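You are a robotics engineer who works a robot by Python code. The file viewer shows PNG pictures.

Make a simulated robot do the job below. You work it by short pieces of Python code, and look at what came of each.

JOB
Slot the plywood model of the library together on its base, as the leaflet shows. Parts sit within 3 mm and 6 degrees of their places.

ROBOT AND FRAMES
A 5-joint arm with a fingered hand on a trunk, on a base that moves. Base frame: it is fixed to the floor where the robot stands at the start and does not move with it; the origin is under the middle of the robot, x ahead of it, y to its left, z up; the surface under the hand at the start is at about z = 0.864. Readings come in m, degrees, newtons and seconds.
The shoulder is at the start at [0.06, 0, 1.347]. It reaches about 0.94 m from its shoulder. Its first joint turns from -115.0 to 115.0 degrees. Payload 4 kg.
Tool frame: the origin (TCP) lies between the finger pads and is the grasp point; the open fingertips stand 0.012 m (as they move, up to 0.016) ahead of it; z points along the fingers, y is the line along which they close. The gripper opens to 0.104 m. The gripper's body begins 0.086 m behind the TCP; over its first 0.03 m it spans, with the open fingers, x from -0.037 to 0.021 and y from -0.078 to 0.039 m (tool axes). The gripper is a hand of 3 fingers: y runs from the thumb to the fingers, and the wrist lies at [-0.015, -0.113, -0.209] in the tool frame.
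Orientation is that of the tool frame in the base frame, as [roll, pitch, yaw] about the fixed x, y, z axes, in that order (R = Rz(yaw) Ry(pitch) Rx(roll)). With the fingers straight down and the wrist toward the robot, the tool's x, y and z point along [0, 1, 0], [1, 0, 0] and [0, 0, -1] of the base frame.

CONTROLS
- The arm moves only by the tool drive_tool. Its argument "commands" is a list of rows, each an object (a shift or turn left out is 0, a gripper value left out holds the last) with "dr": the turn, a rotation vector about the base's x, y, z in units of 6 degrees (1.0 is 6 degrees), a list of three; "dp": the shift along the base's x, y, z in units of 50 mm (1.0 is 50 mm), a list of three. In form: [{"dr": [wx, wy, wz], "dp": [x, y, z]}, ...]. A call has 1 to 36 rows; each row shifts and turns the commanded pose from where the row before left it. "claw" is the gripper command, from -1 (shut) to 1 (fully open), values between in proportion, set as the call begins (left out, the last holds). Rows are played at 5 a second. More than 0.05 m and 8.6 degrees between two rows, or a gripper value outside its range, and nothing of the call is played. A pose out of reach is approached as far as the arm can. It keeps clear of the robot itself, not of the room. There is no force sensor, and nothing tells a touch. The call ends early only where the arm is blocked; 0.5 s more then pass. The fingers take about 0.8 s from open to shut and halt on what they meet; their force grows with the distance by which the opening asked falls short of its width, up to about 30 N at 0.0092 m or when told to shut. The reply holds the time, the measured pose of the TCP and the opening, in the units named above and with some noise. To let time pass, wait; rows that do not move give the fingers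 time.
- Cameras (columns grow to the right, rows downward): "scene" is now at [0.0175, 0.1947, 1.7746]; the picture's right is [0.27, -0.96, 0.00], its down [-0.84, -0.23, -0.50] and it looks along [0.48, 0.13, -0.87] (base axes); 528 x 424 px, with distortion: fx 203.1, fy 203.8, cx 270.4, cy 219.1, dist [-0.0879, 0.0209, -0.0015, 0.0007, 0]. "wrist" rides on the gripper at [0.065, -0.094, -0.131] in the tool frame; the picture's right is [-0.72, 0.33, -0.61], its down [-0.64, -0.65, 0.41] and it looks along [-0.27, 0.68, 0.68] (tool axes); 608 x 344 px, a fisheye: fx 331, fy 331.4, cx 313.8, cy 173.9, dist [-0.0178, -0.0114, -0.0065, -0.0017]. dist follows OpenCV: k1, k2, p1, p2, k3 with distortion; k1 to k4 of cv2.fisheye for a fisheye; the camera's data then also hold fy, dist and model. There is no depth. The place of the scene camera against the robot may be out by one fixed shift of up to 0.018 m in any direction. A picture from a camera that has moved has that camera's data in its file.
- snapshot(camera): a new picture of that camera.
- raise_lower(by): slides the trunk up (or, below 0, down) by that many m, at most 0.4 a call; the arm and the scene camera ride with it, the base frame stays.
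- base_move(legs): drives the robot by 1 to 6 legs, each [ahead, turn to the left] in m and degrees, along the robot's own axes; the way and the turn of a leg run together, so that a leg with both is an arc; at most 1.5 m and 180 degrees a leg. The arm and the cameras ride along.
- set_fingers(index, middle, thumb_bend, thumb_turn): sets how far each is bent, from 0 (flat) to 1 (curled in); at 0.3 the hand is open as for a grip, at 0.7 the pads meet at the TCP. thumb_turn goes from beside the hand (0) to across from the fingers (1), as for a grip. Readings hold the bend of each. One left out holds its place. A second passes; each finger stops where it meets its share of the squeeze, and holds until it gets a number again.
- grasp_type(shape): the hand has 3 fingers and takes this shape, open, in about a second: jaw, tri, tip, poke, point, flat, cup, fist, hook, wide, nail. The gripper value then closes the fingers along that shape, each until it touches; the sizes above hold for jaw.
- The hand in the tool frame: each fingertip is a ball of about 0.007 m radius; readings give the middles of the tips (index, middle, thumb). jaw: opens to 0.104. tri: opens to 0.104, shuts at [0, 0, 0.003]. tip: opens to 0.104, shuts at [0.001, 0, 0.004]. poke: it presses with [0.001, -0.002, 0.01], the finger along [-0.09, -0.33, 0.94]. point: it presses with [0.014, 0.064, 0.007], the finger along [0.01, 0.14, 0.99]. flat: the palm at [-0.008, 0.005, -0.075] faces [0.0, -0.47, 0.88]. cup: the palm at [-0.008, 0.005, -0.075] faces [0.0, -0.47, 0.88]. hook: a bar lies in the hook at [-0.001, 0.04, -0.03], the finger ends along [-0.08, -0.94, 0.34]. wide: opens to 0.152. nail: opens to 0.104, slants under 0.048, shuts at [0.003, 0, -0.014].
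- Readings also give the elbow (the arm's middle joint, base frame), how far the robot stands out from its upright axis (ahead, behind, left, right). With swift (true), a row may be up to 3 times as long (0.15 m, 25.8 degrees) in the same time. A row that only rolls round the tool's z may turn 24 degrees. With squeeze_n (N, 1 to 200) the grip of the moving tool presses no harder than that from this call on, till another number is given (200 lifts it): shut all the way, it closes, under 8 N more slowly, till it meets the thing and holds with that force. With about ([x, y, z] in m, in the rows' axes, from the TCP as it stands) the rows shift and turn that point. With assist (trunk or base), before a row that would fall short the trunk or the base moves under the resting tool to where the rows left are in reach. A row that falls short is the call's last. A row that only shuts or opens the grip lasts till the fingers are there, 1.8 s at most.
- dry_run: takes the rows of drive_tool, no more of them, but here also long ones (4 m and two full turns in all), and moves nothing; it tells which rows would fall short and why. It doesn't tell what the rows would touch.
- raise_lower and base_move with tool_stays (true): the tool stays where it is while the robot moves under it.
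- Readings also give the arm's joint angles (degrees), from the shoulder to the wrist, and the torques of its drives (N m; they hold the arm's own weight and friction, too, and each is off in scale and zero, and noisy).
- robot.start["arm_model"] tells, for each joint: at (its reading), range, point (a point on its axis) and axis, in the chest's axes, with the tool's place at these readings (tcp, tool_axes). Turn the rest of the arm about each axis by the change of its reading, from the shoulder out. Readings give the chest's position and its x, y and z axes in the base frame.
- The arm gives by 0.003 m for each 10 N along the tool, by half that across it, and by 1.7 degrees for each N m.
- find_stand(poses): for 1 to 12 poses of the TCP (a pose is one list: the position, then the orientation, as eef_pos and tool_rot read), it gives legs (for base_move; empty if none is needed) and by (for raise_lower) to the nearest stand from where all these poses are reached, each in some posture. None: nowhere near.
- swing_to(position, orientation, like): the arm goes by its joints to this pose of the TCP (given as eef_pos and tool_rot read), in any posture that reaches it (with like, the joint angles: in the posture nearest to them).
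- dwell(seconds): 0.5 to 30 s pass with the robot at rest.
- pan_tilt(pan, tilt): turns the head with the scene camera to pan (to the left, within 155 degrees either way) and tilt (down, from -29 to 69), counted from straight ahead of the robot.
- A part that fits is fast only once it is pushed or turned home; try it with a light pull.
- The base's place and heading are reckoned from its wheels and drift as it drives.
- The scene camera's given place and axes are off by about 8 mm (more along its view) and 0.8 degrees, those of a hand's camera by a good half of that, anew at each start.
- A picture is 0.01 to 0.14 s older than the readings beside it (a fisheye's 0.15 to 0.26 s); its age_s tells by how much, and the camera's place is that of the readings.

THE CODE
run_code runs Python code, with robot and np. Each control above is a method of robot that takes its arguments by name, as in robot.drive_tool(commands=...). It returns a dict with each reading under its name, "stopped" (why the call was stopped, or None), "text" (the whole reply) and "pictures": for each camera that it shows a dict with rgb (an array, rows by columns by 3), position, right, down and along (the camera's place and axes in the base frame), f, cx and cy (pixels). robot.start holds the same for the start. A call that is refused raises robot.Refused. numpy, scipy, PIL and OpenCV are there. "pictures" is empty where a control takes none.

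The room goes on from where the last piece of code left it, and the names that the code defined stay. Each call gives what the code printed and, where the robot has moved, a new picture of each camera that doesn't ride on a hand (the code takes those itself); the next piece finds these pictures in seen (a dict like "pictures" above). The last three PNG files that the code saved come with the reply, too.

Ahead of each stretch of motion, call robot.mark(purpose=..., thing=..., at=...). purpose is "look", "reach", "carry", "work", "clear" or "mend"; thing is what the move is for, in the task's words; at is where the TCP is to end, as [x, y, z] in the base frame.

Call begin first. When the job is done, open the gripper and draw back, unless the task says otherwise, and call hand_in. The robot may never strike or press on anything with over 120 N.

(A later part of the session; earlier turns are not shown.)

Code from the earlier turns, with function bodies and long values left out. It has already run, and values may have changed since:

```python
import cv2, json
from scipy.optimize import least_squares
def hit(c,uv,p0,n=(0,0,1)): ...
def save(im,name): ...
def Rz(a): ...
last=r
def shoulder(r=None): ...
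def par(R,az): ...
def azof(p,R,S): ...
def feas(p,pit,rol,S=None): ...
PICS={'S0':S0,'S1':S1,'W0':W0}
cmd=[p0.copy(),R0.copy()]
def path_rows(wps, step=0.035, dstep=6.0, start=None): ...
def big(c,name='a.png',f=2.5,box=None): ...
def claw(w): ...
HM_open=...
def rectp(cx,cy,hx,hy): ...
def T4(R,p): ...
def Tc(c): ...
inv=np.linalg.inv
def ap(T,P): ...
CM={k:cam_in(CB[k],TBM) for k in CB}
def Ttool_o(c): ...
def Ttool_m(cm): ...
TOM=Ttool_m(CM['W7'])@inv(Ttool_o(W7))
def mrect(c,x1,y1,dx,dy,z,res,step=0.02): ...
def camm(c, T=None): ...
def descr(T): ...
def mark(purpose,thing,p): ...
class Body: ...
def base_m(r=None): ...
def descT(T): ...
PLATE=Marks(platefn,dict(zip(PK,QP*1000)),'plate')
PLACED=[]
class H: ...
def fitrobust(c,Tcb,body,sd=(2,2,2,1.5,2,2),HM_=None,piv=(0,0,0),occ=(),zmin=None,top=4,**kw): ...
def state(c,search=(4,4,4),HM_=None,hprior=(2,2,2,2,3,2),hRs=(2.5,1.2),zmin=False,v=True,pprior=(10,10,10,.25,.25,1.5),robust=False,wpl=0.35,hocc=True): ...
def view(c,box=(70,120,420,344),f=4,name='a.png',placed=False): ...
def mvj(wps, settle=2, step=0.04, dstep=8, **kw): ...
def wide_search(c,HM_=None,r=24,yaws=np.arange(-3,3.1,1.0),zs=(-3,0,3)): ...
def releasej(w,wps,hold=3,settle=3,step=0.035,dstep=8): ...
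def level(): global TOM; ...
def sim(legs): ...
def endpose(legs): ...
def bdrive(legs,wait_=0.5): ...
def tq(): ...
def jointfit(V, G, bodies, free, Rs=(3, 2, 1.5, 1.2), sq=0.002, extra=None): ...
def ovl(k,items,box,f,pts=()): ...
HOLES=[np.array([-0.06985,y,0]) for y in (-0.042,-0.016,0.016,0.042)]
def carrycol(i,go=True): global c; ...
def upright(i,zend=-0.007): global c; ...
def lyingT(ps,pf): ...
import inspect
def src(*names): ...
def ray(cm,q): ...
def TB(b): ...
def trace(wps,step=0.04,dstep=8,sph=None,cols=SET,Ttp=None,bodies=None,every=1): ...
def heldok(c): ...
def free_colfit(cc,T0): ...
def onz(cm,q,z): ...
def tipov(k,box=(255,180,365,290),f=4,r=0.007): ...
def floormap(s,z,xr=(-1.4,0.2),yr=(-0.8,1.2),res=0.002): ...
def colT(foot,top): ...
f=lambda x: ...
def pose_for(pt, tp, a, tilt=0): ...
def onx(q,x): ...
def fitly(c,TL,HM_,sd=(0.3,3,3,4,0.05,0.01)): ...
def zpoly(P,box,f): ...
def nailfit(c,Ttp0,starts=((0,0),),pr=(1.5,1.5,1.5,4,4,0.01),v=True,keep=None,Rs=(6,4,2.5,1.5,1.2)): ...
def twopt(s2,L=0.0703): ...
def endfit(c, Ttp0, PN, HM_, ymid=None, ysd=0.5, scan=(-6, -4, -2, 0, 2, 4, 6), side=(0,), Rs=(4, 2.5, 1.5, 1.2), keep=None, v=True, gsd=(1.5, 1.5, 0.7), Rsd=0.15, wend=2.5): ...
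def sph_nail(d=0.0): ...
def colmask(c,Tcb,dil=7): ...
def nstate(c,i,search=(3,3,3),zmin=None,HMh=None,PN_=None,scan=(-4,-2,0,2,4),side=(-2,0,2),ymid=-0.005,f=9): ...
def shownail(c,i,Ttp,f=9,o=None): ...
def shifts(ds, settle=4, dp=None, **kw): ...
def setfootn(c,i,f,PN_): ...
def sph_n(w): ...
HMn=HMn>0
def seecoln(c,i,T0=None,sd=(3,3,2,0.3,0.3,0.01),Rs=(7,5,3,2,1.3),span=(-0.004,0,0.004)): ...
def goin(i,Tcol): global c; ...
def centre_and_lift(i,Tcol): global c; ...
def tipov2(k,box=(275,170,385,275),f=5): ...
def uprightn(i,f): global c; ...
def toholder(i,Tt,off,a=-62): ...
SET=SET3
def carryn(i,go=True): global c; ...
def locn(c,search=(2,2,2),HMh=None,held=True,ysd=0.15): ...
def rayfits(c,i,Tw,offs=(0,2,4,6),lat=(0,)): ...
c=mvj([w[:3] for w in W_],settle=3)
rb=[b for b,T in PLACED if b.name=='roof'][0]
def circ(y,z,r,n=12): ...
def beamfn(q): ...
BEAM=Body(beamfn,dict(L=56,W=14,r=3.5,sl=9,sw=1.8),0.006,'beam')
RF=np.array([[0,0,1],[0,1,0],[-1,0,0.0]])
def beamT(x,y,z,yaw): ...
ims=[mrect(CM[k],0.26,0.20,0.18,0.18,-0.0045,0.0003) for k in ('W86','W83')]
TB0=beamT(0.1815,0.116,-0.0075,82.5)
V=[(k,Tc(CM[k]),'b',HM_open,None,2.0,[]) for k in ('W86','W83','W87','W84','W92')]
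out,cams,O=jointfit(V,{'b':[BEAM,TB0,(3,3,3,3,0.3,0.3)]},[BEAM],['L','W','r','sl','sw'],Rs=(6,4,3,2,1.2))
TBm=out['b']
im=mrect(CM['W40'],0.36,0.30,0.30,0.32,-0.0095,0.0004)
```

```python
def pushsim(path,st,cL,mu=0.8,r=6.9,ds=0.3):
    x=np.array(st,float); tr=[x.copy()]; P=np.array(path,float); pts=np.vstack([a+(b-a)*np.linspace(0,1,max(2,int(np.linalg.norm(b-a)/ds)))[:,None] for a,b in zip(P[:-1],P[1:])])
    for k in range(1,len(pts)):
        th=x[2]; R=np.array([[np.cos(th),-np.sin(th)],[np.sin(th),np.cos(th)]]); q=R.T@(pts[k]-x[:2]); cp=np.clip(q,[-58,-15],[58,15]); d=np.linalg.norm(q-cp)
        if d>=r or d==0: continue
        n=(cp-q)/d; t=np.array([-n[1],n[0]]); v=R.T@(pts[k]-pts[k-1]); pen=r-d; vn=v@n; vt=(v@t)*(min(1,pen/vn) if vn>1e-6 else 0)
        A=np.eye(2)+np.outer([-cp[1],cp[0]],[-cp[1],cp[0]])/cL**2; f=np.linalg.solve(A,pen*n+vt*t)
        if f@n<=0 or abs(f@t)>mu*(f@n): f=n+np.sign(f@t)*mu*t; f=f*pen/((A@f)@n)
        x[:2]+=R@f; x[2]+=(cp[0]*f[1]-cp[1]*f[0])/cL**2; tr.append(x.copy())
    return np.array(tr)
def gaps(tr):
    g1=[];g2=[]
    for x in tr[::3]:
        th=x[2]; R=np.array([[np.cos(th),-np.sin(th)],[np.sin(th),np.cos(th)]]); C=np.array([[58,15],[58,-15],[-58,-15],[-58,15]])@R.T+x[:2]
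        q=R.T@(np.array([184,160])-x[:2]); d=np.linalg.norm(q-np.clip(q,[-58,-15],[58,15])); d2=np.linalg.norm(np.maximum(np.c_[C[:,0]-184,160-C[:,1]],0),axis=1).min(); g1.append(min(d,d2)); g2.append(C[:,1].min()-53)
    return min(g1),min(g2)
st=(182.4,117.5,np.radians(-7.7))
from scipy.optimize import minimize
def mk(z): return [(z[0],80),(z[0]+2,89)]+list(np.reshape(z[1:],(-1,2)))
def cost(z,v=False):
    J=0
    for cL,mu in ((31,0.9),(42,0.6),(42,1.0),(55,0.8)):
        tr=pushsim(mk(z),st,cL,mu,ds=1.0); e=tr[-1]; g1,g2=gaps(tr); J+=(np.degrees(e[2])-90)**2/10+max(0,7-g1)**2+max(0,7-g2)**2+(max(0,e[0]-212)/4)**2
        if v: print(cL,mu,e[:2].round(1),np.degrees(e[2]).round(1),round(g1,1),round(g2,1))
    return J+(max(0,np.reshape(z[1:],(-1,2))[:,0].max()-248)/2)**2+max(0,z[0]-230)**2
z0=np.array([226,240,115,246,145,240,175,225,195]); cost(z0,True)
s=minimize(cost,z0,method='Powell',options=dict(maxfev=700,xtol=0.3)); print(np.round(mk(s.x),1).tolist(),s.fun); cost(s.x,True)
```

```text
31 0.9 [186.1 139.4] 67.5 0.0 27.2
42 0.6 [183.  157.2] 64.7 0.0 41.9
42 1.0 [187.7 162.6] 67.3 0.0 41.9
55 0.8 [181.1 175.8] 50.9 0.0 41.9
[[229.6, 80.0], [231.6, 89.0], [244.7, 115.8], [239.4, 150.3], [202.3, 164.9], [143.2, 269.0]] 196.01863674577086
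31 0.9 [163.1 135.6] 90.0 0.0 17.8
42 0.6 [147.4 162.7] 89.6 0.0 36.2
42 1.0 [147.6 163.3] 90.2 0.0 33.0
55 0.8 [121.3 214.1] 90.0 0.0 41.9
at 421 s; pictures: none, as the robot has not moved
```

```python
def mk(z): return [(z[0],149.5)]+list(np.reshape(z[1:],(-1,2)))
def cost(z,v=False):
    J=0
    for cL,mu in ((31,0.9),(42,0.6),(42,1.0),(55,0.8)):
        tr=pushsim(mk(z),st,cL,mu,ds=1.0); e=tr[-1]; g1,g2=gaps(tr); J+=(np.degrees(e[2])-90)**2/10+max(0,5-g1)**2+max(0,5-g2)**2+(max(0,e[0]-225)/4)**2
        if v: print(cL,mu,e[:2].round(1),np.degrees(e[2]).round(1),round(g1,1),round(g2,1))
    return J+max(0,72-np.reshape(z[1:],(-1,2))[:,1].min())**2+max(0,132-z[0])**2
z0=np.array([133,142,128,158,100,180,82,200,76]); cost(z0,True)
s=minimize(cost,z0,method='Powell',options=dict(maxfev=900,xtol=0.3)); print(np.round(mk(s.x),1).tolist(),s.fun); cost(s.x,True)
```

```text
31 0.9 [233.9  98.3] 66.0 19.9 -13.7
42 0.6 [233.5  77.6] 43.5 19.9 -26.2
42 1.0 [242.9  85.5] 42.4 19.9 -17.7
55 0.8 [237.2  70. ] 26.4 19.9 -22.2
[[123.3, 149.5], [119.3, 112.3], [122.4, 106.9], [162.9, 78.5], [193.5, 722.1]] 1312.2637929334371
31 0.9 [215.2 108.8] 51.3 19.9 1.7
42 0.6 [225.5  99.4] 35.9 19.9 1.1
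42 1.0 [221.7  99.4] 40.1 19.9 -1.7
55 0.8 [226.9  87.9] 27.4 19.9 -4.2
at 421 s; pictures: none, as the robot has not moved
```

```python
level(); Tt=TOM@T4(cmd[1],cmd[0]); p=Tt[:3,3]; pit,rol=par(cmd[1],azof(cmd[0],cmd[1],shoulder())); ty=Tt[:3,1]*[1,1,0]; ty/=np.linalg.norm(ty); fw=np.array([ty[1],-ty[0],0]); p1=p-ty*0.0025
SET4=SET+[(HOLES[3][0],HOLES[3][1],0.0618)]
B0=np.array(base_m()); B1=np.array([-0.49,0.16,-90.0]); pn=ap(TB(B0)@inv(TB(B1)),np.array([0.01,0.10,0.19])); print(B0,pn)
wps=[(p1-fw*0.003,pit,rol,0.010),(p1-fw*0.017+[0,0,0.006],pit,rol,0.010),(p1-fw*0.030+[0,0.006,0.036],pit-6,rol+3,0.03),(pn,-14,0,0.045)]
rows=trace(wps,step=0.035,dstep=8.4,sph=sph_n(0.021),cols=SET4); print(robot.dry_run(commands=rows)['text'][:200])
f=lambda x:(endpose([(x[0],0),(0,x[1]),(x[2],0)])-B1)*[100,100,1]
s=least_squares(f,[0.2,-42,-0.26]); print(s.x); legs=[(s.x[0],0),(0,s.x[1]*1.02),(s.x[2],0)]; sim(legs)
```

```text
[ -0.6217   0.0446 -47.8323] [-0.2108  0.3357  0.19  ]
0 p [-62.38  37.12  48.73] yaw 56.40 pit 1.57 a -62.45 wd 0.311  [(3.2, 'col3', 'middle')]
1 p [-68.2   41.    51.73] yaw 56.92 pit 1.57 a -62.45 wd 0.305  [(7.5, 'col3', 'index')]
2 p [-74.03  44.88  54.73] yaw 57.44 pit 1.57 a -62.45 wd 0.299  [(12.0, 'col3', 'index')]
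3 p [-79.44  51.48  69.73] yaw 57.56 pit 0.64 a -59.28 wd 0.299  [(20.1, 'col3', 'thumb')]
4 p [-84.86  58.08  84.73] yaw 57.68 pit -0.35 a -56.14 wd 0.302  [(28.7, 'roof', 'index')]
5 p [-100.6    92.78   97.89] yaw 57.23 pit 1.49 a -47.33 wd 0.310  [(49.7, 'roof', 'index')]
6 p [-116.34  127.49  111.05] yaw 56.01 pit 2.34 a -38.70 wd 0.325  [(82.3, 'roof', 'index')]
7 p [-132.08  162.2   124.21] yaw 54.18 pit 2.10 a -30.39 wd 0.346  [(117.5, 'roof', 'thumb')]
8 p [-147.83  196.91  137.37] yaw 51.93 pit 0.76 a -22.59 wd 0.371  [(141.5, 'floor', 'thumb')]
9 p [-163.57  231.61  150.53] yaw 49.39 pit -1.65 a -15.49 wd 0.399  [(155.2, 'floor', 'index')]
10 p [-179.31  266.32  163.68] yaw 46.64 pit -5.02 a -9.26 wd 0.429  [(167.8, 'floor', 'index')]
11 p [-195.05  301.03  176.84] yaw 43.68 pit -9.20 a -4.05 wd 0.462  [(179.8, 'floor', 'index')]
12 p [-210.79  335.74  190.  ] yaw 40.44 pit -14.00 a 0.00 wd 0.496  [(191.5, 'floor', 'index')]
every row is in reach
fingertips at the last pose, as now bent (base frame): [[-0.038, 0.466, 1.073], [-0.026, 0.463, 1.119], [-0.04, 0.445, 1.08]]
[  0.1961 -42.1677  -0.2608]
  end -0.486 0.160 -90.8 leg distance min 0.610 end 0.834 xmin -0.618
at 421 s; pictures: scene
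```

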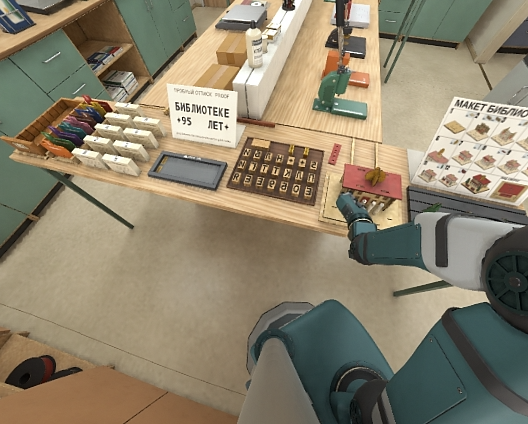

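```python
SET=SET4; H.body=None; mark('clear','column 4',pn)
c=releasej(0.021,wps,hold=1,settle=0,dstep=8.4)
mark('reach','beam',np.array([0.228,0.083,0.0])); legs=[(s.x[0],0),(0,s.x[1]),(s.x[2],0)]
c=bdrive(legs); big(c,'b.png',2.2); wide_search(c,HM_=HMn,r=30); cm=state(c,search=(3,3,3),HM_=HMn); view(c,(40,60,440,344),3,placed=True); level(); print(base_m(),ap(TOM,shoulder()))
```

```text
Traceback (most recent call last):
  File "code276", line 2, in <module>
    c=releasej(0.021,wps,hold=1,settle=0,dstep=8.4)
  File "code84", line 6, in releasej
    r=upd(robot.drive_tool(commands=[{'dp':[0,0,0]}]*hold+rows+[{'dp':[0,0,0]}]*settle,claw=claw(w))); c=pic(); c['aim']=TOM@T4(RR,pp)
          ~~~~~~~~~~~~~~~~^^^^^^^^^^^^^^^^^^^^^^^^^^^^^^^^^^^^^^^^^^^^^^^^^^^^^^^^^^^^^^^^^^^^^^^^^^
Refused: row 7 steps farther than a row can; nothing moved
at 421 s; pictures: scene
```

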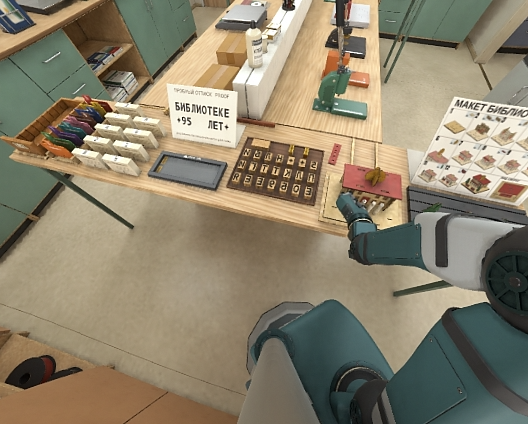

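```python
c=releasej(0.021,wps,hold=1,settle=0,dstep=7.0)
mark('reach','beam',np.array([0.228,0.083,0.0])); legs=[(s.x[0],0),(0,s.x[1]),(s.x[2],0)]
c=bdrive(legs); big(c,'b.png',2.2); wide_search(c,HM_=HMn,r=30); cm=state(c,search=(3,3,3),HM_=HMn); view(c,(40,60,440,344),3,placed=True); level(); print(base_m(),ap(TOM,shoulder()))
```

```text
W191 t 425.5   open 0.0214
W192 t 431.1   base [ -0.6217   0.0447 -47.8323] -> [ -0.4873   0.17   -88.9976]
Traceback (most recent call last):
  File "code277", line 3, in <module>
    c=bdrive(legs); big(c,'b.png',2.2); wide_search(c,HM_=HMn,r=30); cm=state(c,search=(3,3,3),HM_=HMn); view(c,(40,60,440,344),3,placed=True); level(); print(base_m(),ap(TOM,shoulder()))
                                        ~~~~~~~~~~~^^^^^^^^^^^^^^^^
  File "code75", line 13, in wide_search
    HM_=HMc if HM_ is None else HM_; Tcm=Tc(camm(c)); P,nn=scenepts(c,Tcm,HM_,nmax=300); gx,gy=edgemap(c,1.3); cm=cam_of(c,Tcm); out=[]
                                                           ~~~~~~~~^^^^^^^^^^^^^^^^^^^^
  File "code75", line 5, in scenepts
    cb=cam_of(c,inv(Tp)@Tcm); A,Bq,K=b.segs(cb['position']); idx,ts=samples(cb,A,Bq,K,sp=3,end=1.2)
                                     ~~~~~~^^^^^^^^^^^^^^^^
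  File "code40", line 8, in segs
    m=np.asarray(m)*1e-3; m=z0(m) if m.shape[1]==2 else m; A+=list(m); Bq+=list(np.roll(m,-1,0)); K+=[3 if len(m)>8 else 2]*len(m)
                            ~~^^^
TypeError: 'numpy.ndarray' object is not callable
at 431 s; pictures: scene, b.png
```

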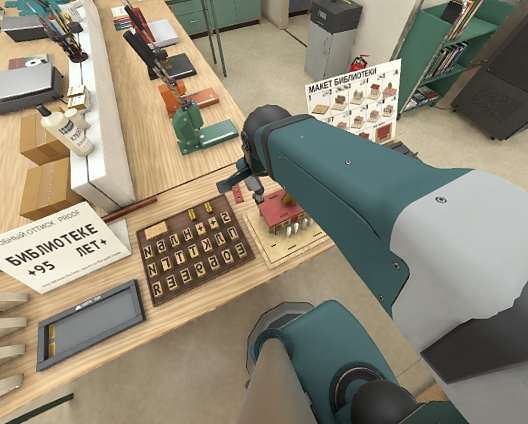

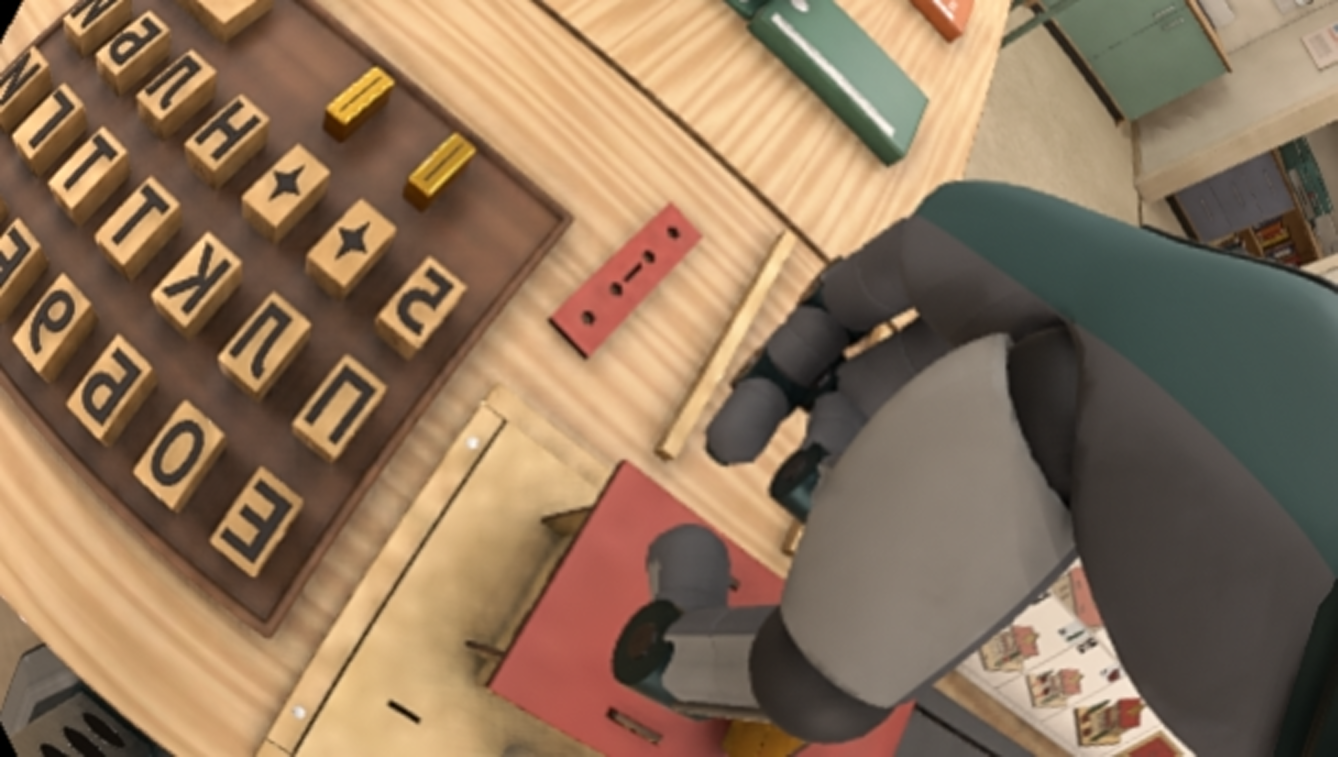

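```python
def z0(m): m=np.asarray(m,float); return np.c_[m,np.zeros(len(m))]
import types,dis,builtins
def called_globals(co):
    out=set()
    for ins in dis.get_instructions(co):
        if ins.opname=='LOAD_GLOBAL' and 'NULL' in ins.argrepr: out.add(ins.argval)
    for k in co.co_consts:
        if isinstance(k,types.CodeType): out|=called_globals(k)
    return out
def checknames():
    G=globals(); fs=[(n,v) for n,v in list(G.items()) if isinstance(v,types.FunctionType) and v.__globals__ is G]
    for n,v in list(G.items()):
        if isinstance(v,type) and getattr(v,'__module__','') in ('builtins','__main__',None): fs+=[(n+'.'+k,m) for k,m in vars(v).items() if isinstance(m,types.FunctionType)]
    for n,v in fs:
        for g_ in called_globals(v.__code__):
            if g_ in G and not callable(G[g_]): print(n,'calls',g_,type(G[g_]))
    for nm_ in ('ray','trace','mk','cost','gaps','circ','colT','shifts'): print(nm_,[n for n,v in fs if nm_ in called_globals(v.__code__)])
checknames()
wide_search(c,HM_=HMn,r=30); cm=state(c,search=(3,3,3),HM_=HMn); level(); print(base_m(),ap(TOM,shoulder()))
Tb,o,cov=fitrobust(c,inv(TBm)@Tc(cm),BEAM,sd=(4,6,6,2,0.5,0.5),HM_=HMn); print(descT(Tc(cm)@inv(Tb)))
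save(ovl(c['name'],[(PLATE,Tc(cm),(0,255,0)),(BEAM,Tb,(0,255,255))]+[(b,inv(Tp)@Tc(cm),(255,0,255)) for b,Tp in PLACED if b.name=='roof'],(90,60,440,344),3.4),'a.png')
```

```text
vrect calls B <class 'numpy.ndarray'>
rp calls B <class 'numpy.ndarray'>
ray ['hit', 'tri', 'onvert', 'onz', 'onx']
trace ['carryn']
mk ['cost']
cost []
gaps ['cost']
circ ['platepolys', 'beamfn']
colT []
shifts ['centre_and_lift']
  wide 120 136 0.0 [9.  4.5 3. ]
  base [ -0.4873   0.17   -88.9976] -> [ -0.4966   0.169  -89.3395]
  scene plate:18/0.08 front wall:33/0.47 back wall:17/0.26 side wall L:4/0.51 roof:180/0.26 e [-0.12 -1.07 -1.43  0.01  0.17 -0.04] sd [0.32 0.3  0.71 0.17 0.16 0.19]
  tool p [  3.09 110.38 187.88] yaw -1.47 pit -12.93 a -0.12  vis-read [-0.5  0.1  0.4]
(np.float64(-0.4971236985568659), np.float64(0.16868355518797531), np.float64(-89.29692346151602)) [-0.4964  0.1087  0.1928]
  fit beam n 115 mad 0.12 e [-0.33  0.23  0.02  0.   -0.1   0.06] sd [1.12 0.78 0.09 0.11 0.46 0.3 ] 
p [180.72 120.19  -5.81] rot [-63.66  73.41  63.59]
at 431 s; pictures: a.png
```

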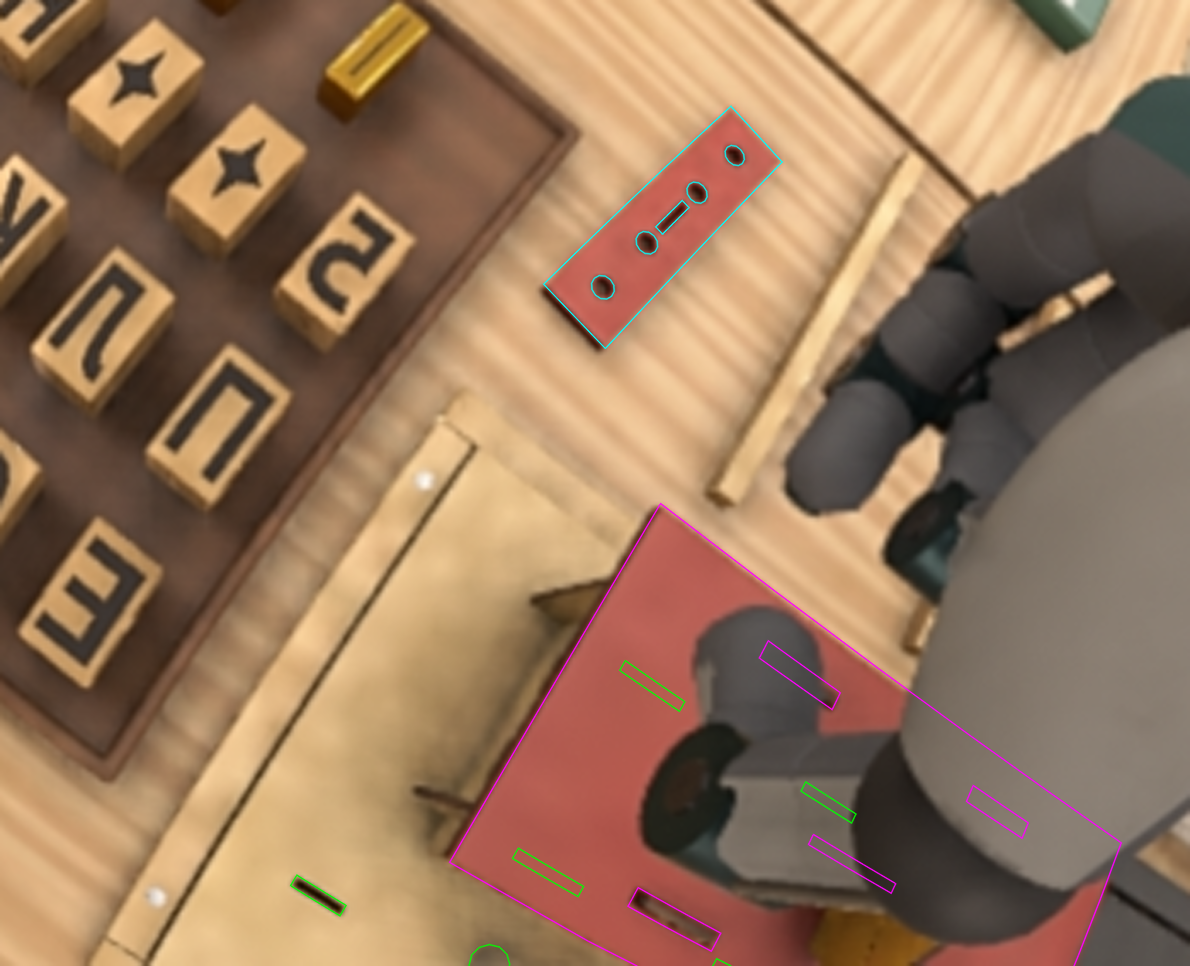

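```python
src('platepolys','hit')
TBm=Tc(cm)@inv(Tb); cm2={**cm,'position':np.array(cm['position']),'along':np.array(cm['along'])}
for q in [(572,218),(300,10),(270,637)]: print('tray top corner',onz(cm2,np.array(q)/2.2,-0.0005).round(4))
for q in [(668,455),(788,236)]: print('batten',onz(cm2,np.array(q)/2.2,-0.002).round(4))
for q in [(470,145),(420,190)]: print('gold',onz(cm2,np.array(q)/2.2,0.015).round(4))
for q in [(435,262),(465,290)]: print('letter',onz(cm2,np.array(q)/2.2,0.018).round(4))
save(mrect(cm,0.32,0.30,0.26,0.30,-0.0025,0.0004),'a.png')
```

```text
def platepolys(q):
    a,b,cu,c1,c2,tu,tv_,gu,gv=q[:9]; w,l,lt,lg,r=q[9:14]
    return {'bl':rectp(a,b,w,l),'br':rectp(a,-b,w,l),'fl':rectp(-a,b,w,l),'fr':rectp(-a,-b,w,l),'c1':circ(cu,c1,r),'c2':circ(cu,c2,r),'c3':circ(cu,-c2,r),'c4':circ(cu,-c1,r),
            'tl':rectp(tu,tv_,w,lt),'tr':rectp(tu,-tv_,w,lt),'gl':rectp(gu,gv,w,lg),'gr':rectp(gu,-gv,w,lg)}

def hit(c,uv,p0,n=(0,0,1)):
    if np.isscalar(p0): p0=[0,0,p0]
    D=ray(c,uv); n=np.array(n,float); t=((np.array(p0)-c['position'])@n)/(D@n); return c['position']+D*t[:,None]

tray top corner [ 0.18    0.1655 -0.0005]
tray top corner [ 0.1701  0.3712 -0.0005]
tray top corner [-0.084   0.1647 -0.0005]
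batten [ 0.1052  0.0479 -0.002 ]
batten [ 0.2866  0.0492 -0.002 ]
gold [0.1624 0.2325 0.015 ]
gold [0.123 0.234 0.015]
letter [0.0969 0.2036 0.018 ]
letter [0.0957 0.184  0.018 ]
at 431 s; pictures: a.png
```

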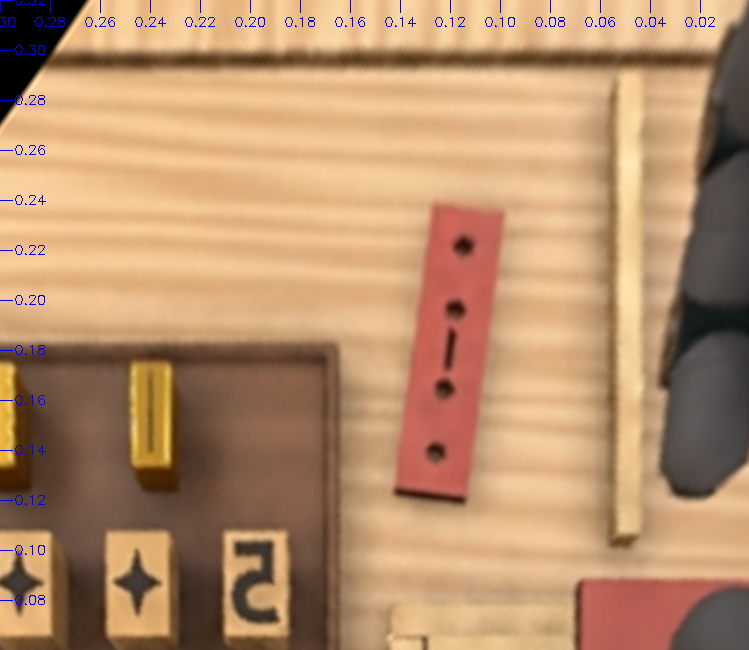

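```python
ray1=ray
def ray(cm,q):
    q=np.asarray(q,float); cm={**cm,'position':np.array(cm['position']),'along':np.array(cm['along'])}
    return ray1(cm,q) if q.ndim==1 else np.array([ray1(cm,x) for x in q])
def tipgoal(pt,tp,pit,rol):
    p=np.array(pt,float); Ti=inv(TOM)
    for _ in range(5): R=TOM[:3,:3]@feas(ap(Ti,p),pit,rol); p=np.array(pt)-R@tp
    return p
TI=np.array([0.001,0.0275,-0.0136]); ph=tipgoal([0.226,0.084,0.014],TI,-20,0)
wps=[(np.array([0.12,0.095,0.115]),-18,0,0.045),(ph+[-0.012,0.002,0.022],-20,0,0.04),(ph,-20,0,0.014)]
rows=trace(wps,sph=sph_n(0.040),cols=SET); print(robot.dry_run(commands=rows)['text'][:200])
mark('reach','beam',ph-[0,0,0.014]); c=mvj(wps,settle=4,claw=claw(0.040)); print(last['fingertips']); big(c,'b.png',2.2)
```

```text
0 p [ 32.32 106.54 169.66] yaw -1.81 pit -14.62 a -0.03 wd 0.515  [(84.0, 'roof', 'index')]
1 p [ 61.54 102.69 151.44] yaw -2.12 pit -15.74 a -0.02 wd 0.540  [(75.1, 'roof', 'index')]
2 p [ 90.77  98.85 133.22] yaw -2.41 pit -16.87 a -0.01 wd 0.566  [(63.9, 'roof', 'thumb')]
3 p [120.  95. 115.] yaw -2.68 pit -18.00 a 0.00 wd 0.594  [(57.7, 'roof', 'thumb')]
4 p [141.17  92.24  87.54] yaw -2.83 pit -18.67 a 0.00 wd 0.611  [(50.4, 'roof', 'thumb')]
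5 p [162.33  89.48  60.08] yaw -2.98 pit -19.33 a 0.00 wd 0.629  [(56.5, 'floor', 'index')]
6 p [183.5   86.72  32.63] yaw -3.12 pit -20.00 a 0.00 wd 0.649  [(28.6, 'floor', 'index')]
7 p [189.5   85.72  21.63] yaw -3.18 pit -20.00 a -0.00 wd 0.654  [(17.6, 'floor', 'index')]
8 p [195.5   84.72  10.63] yaw -3.23 pit -20.00 a -0.00 wd 0.659  [(6.6, 'floor', 'index')]
every row is in reach
fingertips at the last pose, as now bent (base frame): [[0.465, 0.527, 0.892], [0.465, 0.512, 0.93], [0.438, 0.508, 0.905]]
W193 t 433.7   open 0.0401 J [-86.3, 58.9, 51.5, 52.6, 0.4]
[[0.0019, 0.0269, -0.0143], [-0.0093, -0.0042, -0.0469], [0.0015, -0.028, -0.0151]]
at 434 s; pictures: scene, b.png
```

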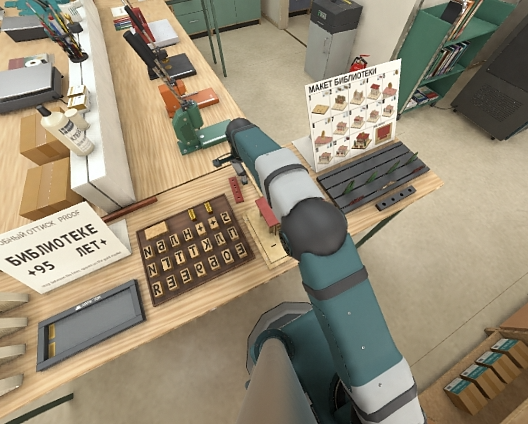

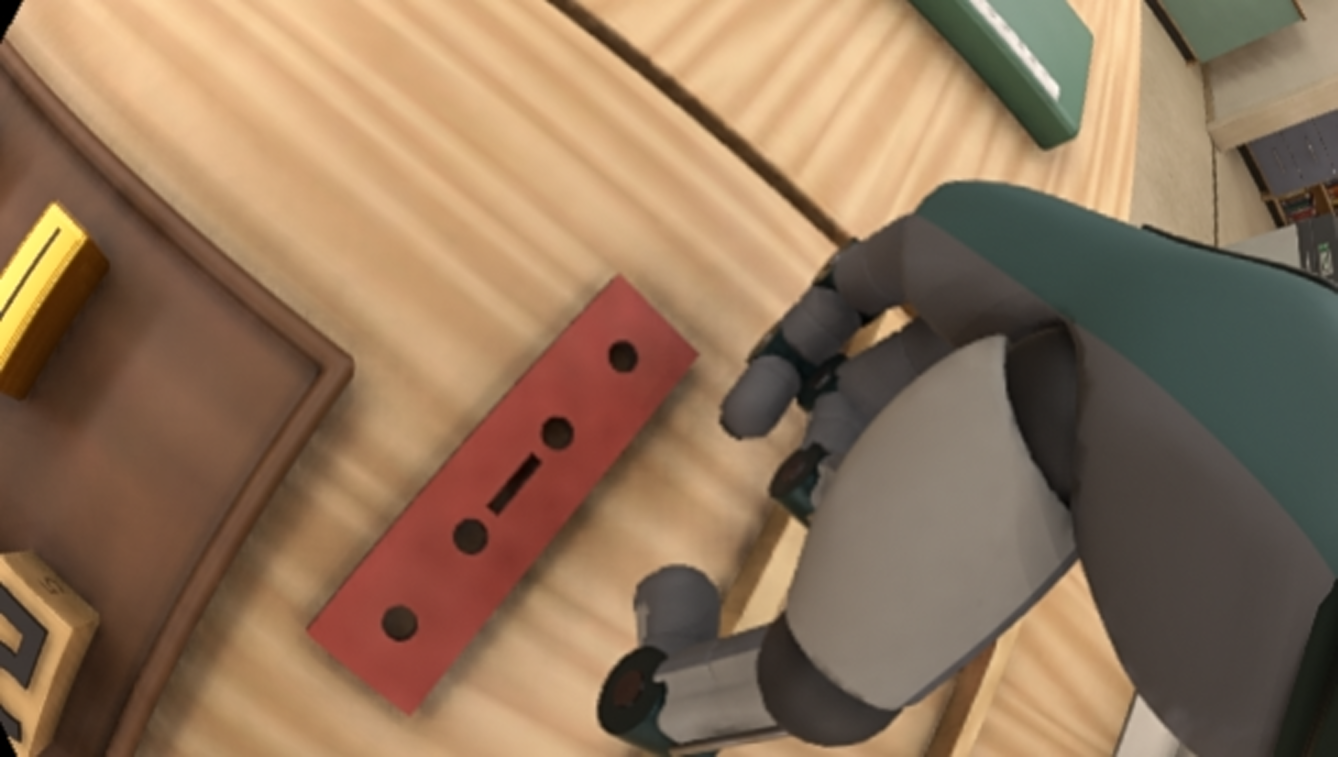

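```python
HMb=np.zeros((344,608),np.uint8)
cv2.fillPoly(HMb,[(np.array([(708,420),(730,360),(790,280),(830,245),(905,205),(940,170),(1338,170),(1338,757),(620,757),(588,705),(600,660),(628,630),(625,585),(660,552),(705,560),(730,600),(770,530),(758,480),(715,450)])/2.2).astype(np.int32)],1); HMb=HMb>0
def seebeam(c,T0,sd=(5,6,6,3,0.7,0.7),HM_=None,v=True):
    cm=camm(c); CM[c['name']]=cm; Tb,o,cov=fitrobust(c,inv(T0)@Tc(cm),BEAM,sd=sd,HM_=HMb if HM_ is None else HM_); T=Tc(cm)@inv(Tb)
    print('beam',(T[:3,3]*1e3).round(1),'axis az %.1f'%np.degrees(np.arctan2(T[1,1],T[0,1])),'normal',np.degrees(T[:2,0]).round(2))
    if v: save(ovl(c['name'],[(BEAM,Tb,(0,255,0))],(60,40,420,344),3.3,[o]),'a.png')
    return T
TB1=seebeam(c,TBm); cm=CM[c['name']]; TI=np.array(last['fingertips'][0]); Tt=Ttool_m(cm); print('index tip',(ap(Tt,TI)*1e3).round(1))
ztab=TB1[2,3]-0.003
for z in (0.004,0.008,0.012): print('tray corner',z,(hit(cm,[[354/2.2,358/2.2],[10/2.2,42/2.2]],ztab+z)*1e3).round(1).tolist())
print('tray foot',(hit(cm,[[353/2.2,378/2.2],[255/2.2,505/2.2]],ztab)*1e3).round(1).tolist())
```

```text
fit beam n 343 mad 0.20 e [ 0.02 -0.   -0.   -0.01 -0.11 -0.02] sd [0.17 0.04 0.04 0.06 0.4  0.2 ] 
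beam [182.1 119.5  -9.9] axis az 172.5 normal [0.01 0.19]
index tip [224.9  86.4  14.6]
tray corner 0.004 [[183.9, 166.1, -8.9], [184.2, 317.2, -8.9]]
tray corner 0.008 [[183.3, 165.7, -4.9], [183.5, 313.2, -4.9]]
tray corner 0.012 [[182.6, 165.4, -0.9], [182.8, 309.2, -0.9]]
tray foot [[180.7, 163.9, -12.9], [143.3, 166.4, -12.9]]
at 434 s; pictures: a.png
```

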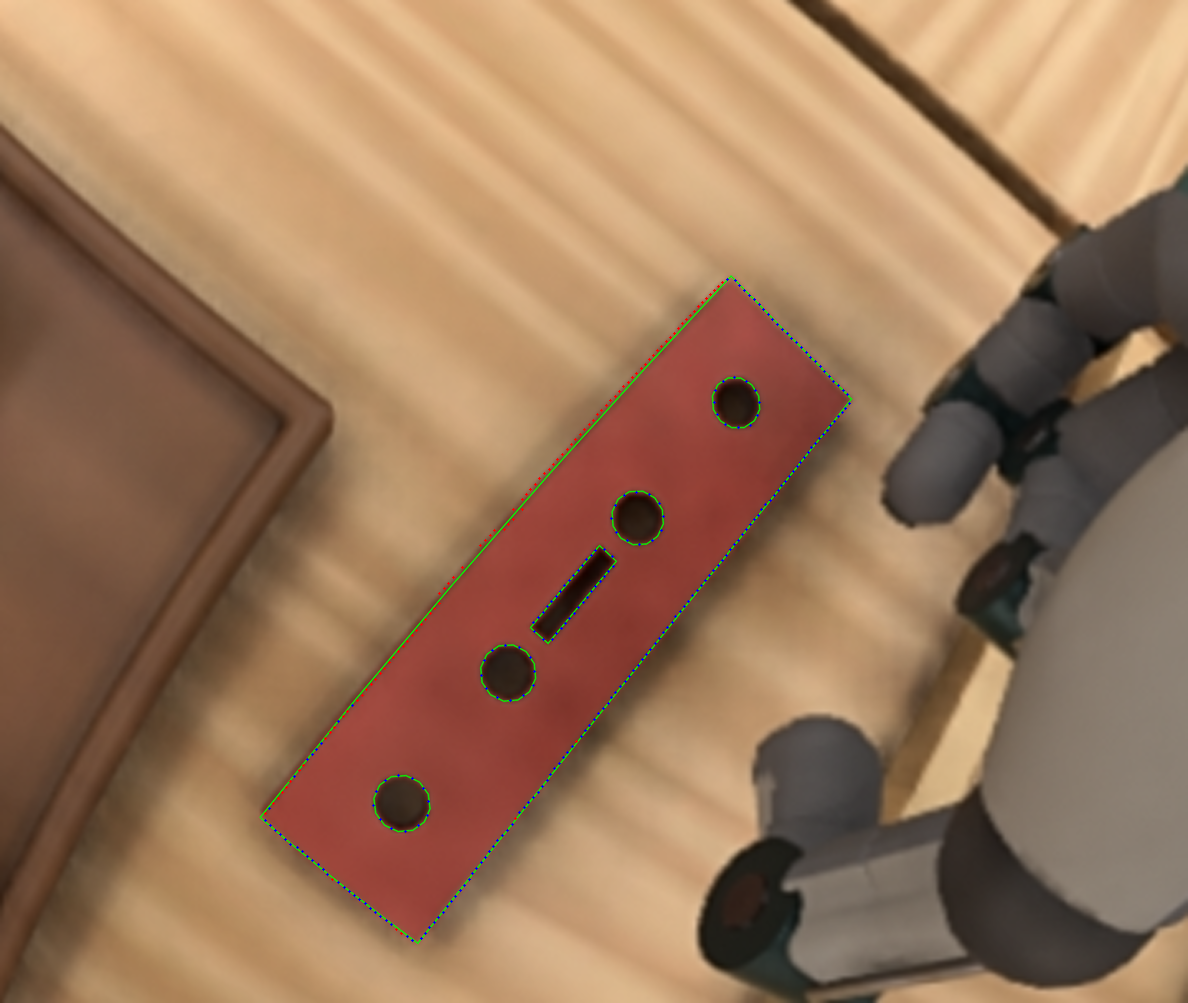

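```python
def pushsim2(path,st,cL,mu=0.9,r=6.0,ds=0.4,K=np.array([182.3,164.5])):
    x=np.array(st,float); P=np.array(path,float); pts=np.vstack([a+(b-a)*np.linspace(0,1,max(2,int(np.linalg.norm(b-a)/ds)))[:,None] for a,b in zip(P[:-1],P[1:])]); log=[]
    rot=lambda th:np.array([[np.cos(th),-np.sin(th)],[np.sin(th),np.cos(th)]])
    for k in range(1,len(pts)):
        R=rot(x[2]); q=R.T@(pts[k]-x[:2]); cp=np.clip(q,[-58,-15],[58,15]); d=np.linalg.norm(q-cp)
        if d>=r or d==0: continue
        n=(cp-q)/d; t=np.array([-n[1],n[0]]); v=R.T@(pts[k]-pts[k-1]); pen=r-d; vn=v@n; vt=(v@t)*(min(1,pen/vn) if vn>1e-6 else 0)
        A=np.eye(2)+np.outer([-cp[1],cp[0]],[-cp[1],cp[0]])/cL**2; f_=np.linalg.solve(A,pen*n+vt*t)
        if f_@n<=0 or abs(f_@t)>mu*(f_@n): f_=n+np.sign(f_@t)*mu*t; f_=f_*pen/((A@f_)@n)
        x[:2]+=R@f_; x[2]+=(cp[0]*f_[1]-cp[1]*f_[0])/cL**2
        R=rot(x[2]); kq=R.T@(K-x[:2]); touch=False
        if kq[1]<15 and abs(kq[0])<58:
            lev=cp[0]-kq[0]; dth=(15-kq[1])/max(lev,3); pv=x[:2]+R@cp; x[2]+=dth; x[:2]=pv-rot(x[2])@cp; touch=True
        log.append((*pts[k],*x[:2],np.degrees(x[2]),cp[0],kq[0],touch))
    return np.array(log)
path=[(226,86),(229,100),(233,125),(235,150),(234,168),(229,184),(220.6,197)]
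for cL in (31,42,55):
    lg=pushsim2(path,(182.1,119.5,np.radians(-7.5)),cL); k=np.argmax(lg[:,-1]); print(cL,'first touch',lg[k].round(1),'\n    end',lg[-1].round(1),'min lever',(lg[k:,5]-lg[k:,6]).min().round(1))
```

```text
31 first touch [232.6 172.4 184.  141.4  53.9  53.8  17.6   1. ] 
    end [221.7 195.2 193.4 136.8  81.7  58.   25.7   1. ] min lever 32.3
42 first touch [234.5 159.  186.2 148.6  37.3  45.    6.5   1. ] 
    end [220.6 197.  196.2 148.2  86.1  50.5  15.1   1. ] min lever 34.8
55 first touch [234.6 145.5 184.6 149.4  20.3  45.8   3.    1. ] 
    end [220.6 197.  196.5 152.2  86.1  46.5  11.2   1. ] min lever 34.8
at 434 s; pictures: none, as the robot has not moved
```

```python
path=[(222,86),(224,100),(227,125),(229,150),(228.5,167),(225.5,181),(219.8,193)]
ok=True
for cL in (28,42,58):
    lg=pushsim2(path,(182.1,119.5,np.radians(-7.5)),cL); print(cL,'end',lg[-1].round(1)); ok&=lg[-1,4]>78
if ok:
    level(); zt=-0.0031; gp=lambda x,y,z:tipgoal([x*1e-3,y*1e-3,z],TI,-20,0)
    wps=[(gp(222.5,85.5,zt+0.005),-20,0,0.013),(gp(222,86.5,zt),-20,0,0.007)]+[(gp(x,y,zt),-20,0,0.0135 if k<3 else 0.010) for k,(x,y) in enumerate(path[1:])]
    rows,_,_=path_rows([(ap(inv(TOM),w[0]),)+tuple(w[1:]) for w in wps],0.04,8); txt=robot.dry_run(commands=rows)['text']; print(len(rows),txt[:200])
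    if txt.startswith('every'):
        mark('work','beam',wps[-1][0]); t0=tq(); c=mvj(wps,settle=2); print((tq()-t0).round(2),last['fingertips']); big(c,'b.png',2.2)
```

```text
28 end [220.7 191.1 193.7 132.6  83.3  58.   30.3   1. ]
42 end [219.8 193.  196.3 143.9  87.1  50.3  19.7   1. ]
58 end [219.8 193.  196.4 147.   87.1  47.3  16.6   1. ]
13 every row is in reach
fingertips at the last pose, as now bent (base frame): [[0.403, 0.612, 0.871], [0.398, 0.592, 0.913], [0.366, 0.576, 0.891]]
W194 t 436.8   open 0.0407 J [-94.6, 60.4, 51.6, 51.2, 0.0]
[-0.13  0.74 -0.43  0.22  0.03] [[0.0011, 0.0272, -0.0143], [-0.0093, -0.0042, -0.0469], [0.0015, -0.028, -0.0151]]
at 437 s; pictures: scene, b.png
```

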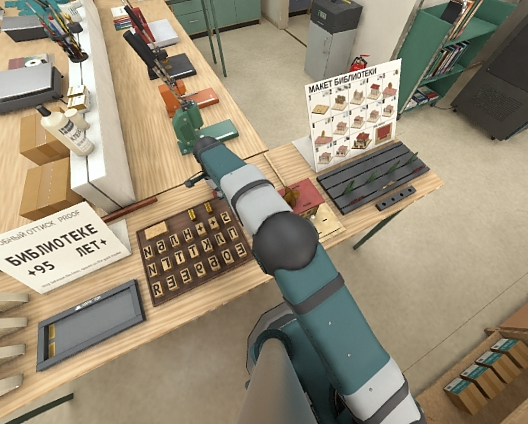

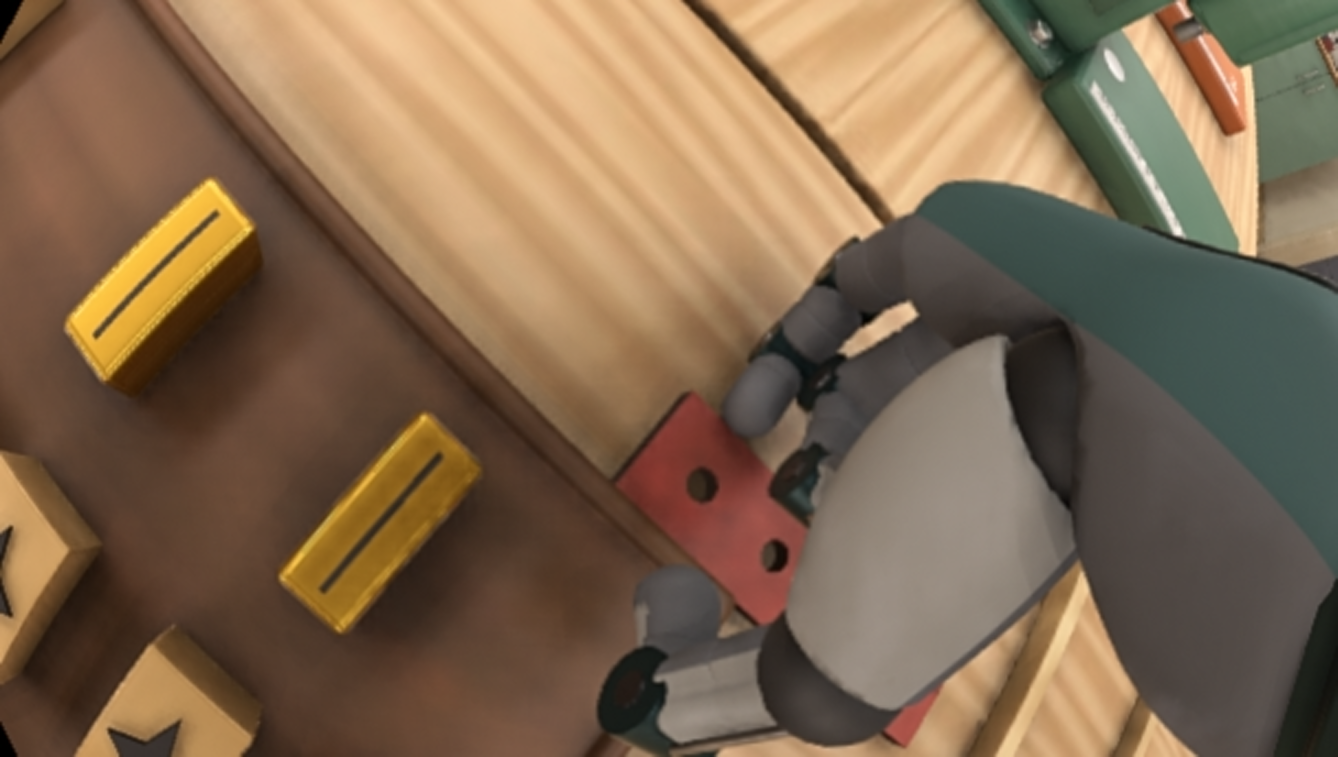

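```python
cm=camm(c); h2=hit(cm,[[702/2.2,484/2.2],[775/2.2,555/2.2],[905/2.2,745/2.2]],-0.0069); print((h2*1e3).round(1))
ax_=(h2[0]-h2[1])/np.linalg.norm(h2[0]-h2[1]); ce=h2[0]-ax_*0.042; T0=beamT(ce[0],ce[1],-0.0099,np.degrees(np.arctan2(ax_[1],ax_[0]))-90)
TB2=seebeam(c,T0,sd=(2,3,3,3,0.4,0.4))
gb=ap(TB2,[0,-0.049,0]); print(gb); TM=np.array(last['fingertips'])[[0,2]].mean(0); print(TM)
for a in (-3,0,3): w=pose_for(gb,TM,a); print(a,descr(w[3]),w[1:3])
```

```text
[[199.  187.4  -6.9]
 [199.1 161.2  -6.9]
 [184.6  88.3  -6.9]]
  fit beam n 91 mad 0.11 e [-0.31  0.15 -0.09 -0.02 -0.06  0.2 ] sd [0.79 0.24 0.29 0.21 0.38 0.31] 
beam [200.2 145.3 -11.3] axis az 90.1 normal [0.03 0.92]
[ 0.2003  0.0963 -0.0121]
[ 0.0013 -0.0004 -0.0147]
-3 p [200.81  94.21 -26.68] yaw 1.81 pit -0.00 a -3.00 (np.float64(0.10407038769363001), np.float64(-4.9767346295840165))
0 p [200.69  94.95 -26.77] yaw -2.36 pit -0.00 a 0.00 (np.float64(0.0), np.float64(0.0))
3 p [200.68  95.69 -26.82] yaw -6.51 pit -0.00 a 3.00 (np.float64(0.10407038769362759), np.float64(4.976734629583985))
at 437 s; pictures: a.png
```

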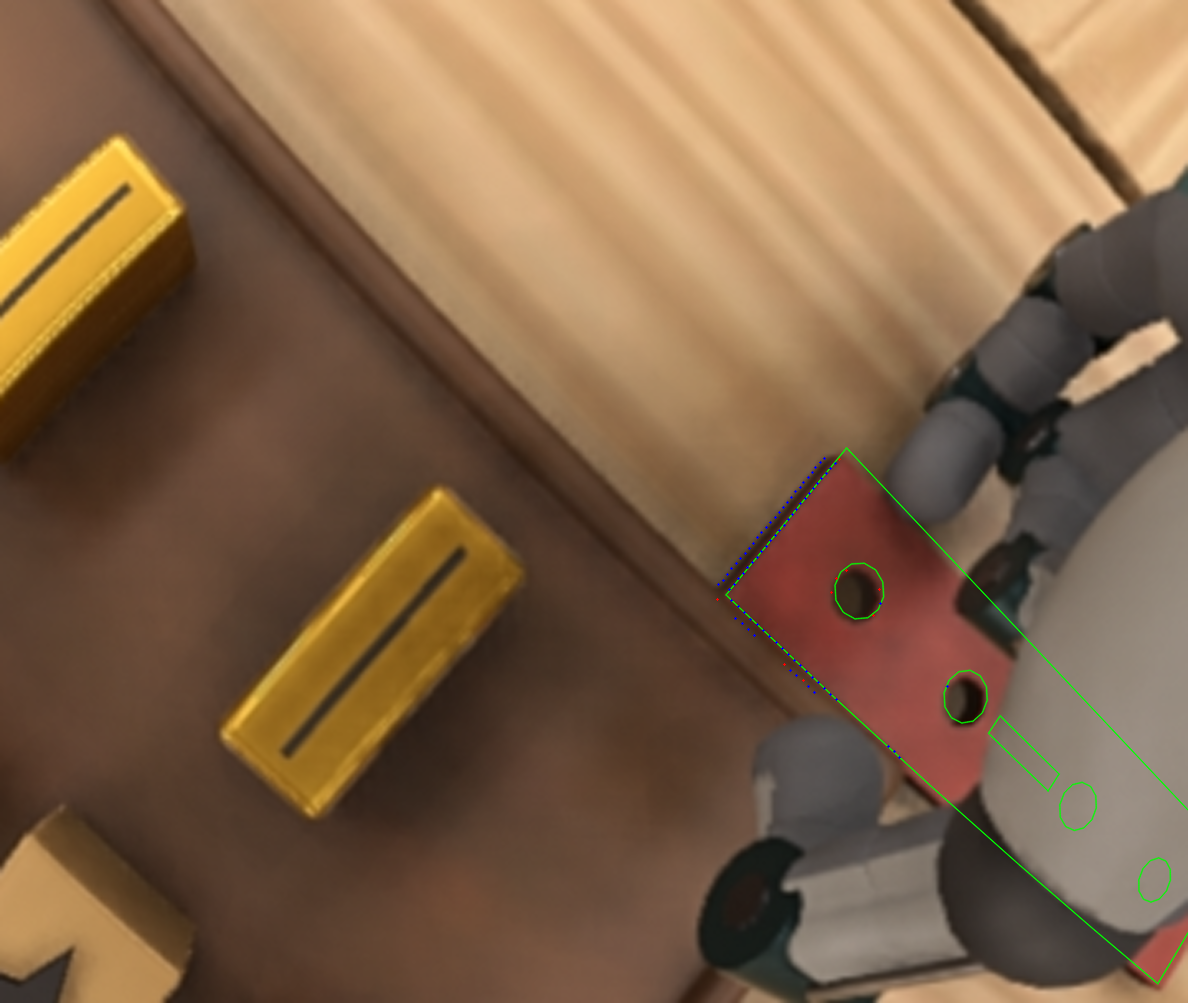

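```python
level(); p=ap(TOM,cmd[0]); gb=np.array([0.1993,0.0975,0.0]); wh=pose_for(gb+[0,0,0.004],TM,-1.7)
wps=[(p+[0.004,-0.002,0.012],-20,0,0.013),(wh[0]+[0,0.035,0.020],-6,wh[2],0.035),(wh[0]+[0,0.003,0.009],wh[1],wh[2],0.035),(wh[0],wh[1],wh[2],0.010)]
rows=trace(wps,sph=sph_n(0.040),cols=SET,dstep=7)
mark('reach','beam',wh[0]-[0,0,0.009]); c=mvj(wps,settle=3,dstep=7); TB3=seebeam(c,beamT(0.1993,0.1453,-0.0099,0),sd=(3,4,4,2,0.5,0.5))
def tipsin(c,T): return (ap(inv(T)@Ttool_m(CM[c['name']]),np.array(c['r']['fingertips'])[[0,2]])*1e3).round(1).tolist()
print(tipsin(c,TB3),descr(Ttool_m(CM[c['name']])))
```

```text
0 p [194.95 183.83   3.28] yaw 4.98 pit -20.00 a 0.00 wd 0.662  [(-0.7, 'floor', 'index')]
1 p [196.53 166.14   5.3 ] yaw 4.34 pit -15.34 a -0.36 wd 0.643  [(3.8, 'floor', 'index')]
2 p [198.12 148.45   7.32] yaw 3.67 pit -10.68 a -0.85 wd 0.624  [(8.2, 'floor', 'index')]
3 p [199.7  130.77   9.35] yaw 3.00 pit -6.03 a -1.46 wd 0.607  [(12.5, 'floor', 'index')]
4 p [199.7   98.77  -1.65] yaw 0.35 pit -0.00 a -1.70 wd 0.583  [(4.5, 'floor', 'index')]
5 p [199.7   95.77 -10.65] yaw 0.11 pit -0.00 a -1.70 wd 0.583  [(-4.5, 'floor', 'index')]
W195 t 438.7   open 0.0405 J [-87.3, 48.7, 79.3, 15.1, -3.2]
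  fit beam n 421 mad 0.15 e [-0.01  0.   -0.01  0.01  0.03 -0.01] sd [0.07 0.04 0.06 0.09 0.11 0.11] 
beam [196.6 144.3  -9.7] axis az 89.9 normal [-0.63 -0.26]
[[-13.2, -45.9, 28.6], [-14.0, -47.3, -26.7]] p [197.95  95.37 -10.31] yaw 0.54 pit -0.09 a -1.96
at 439 s; pictures: scene, a.png
```

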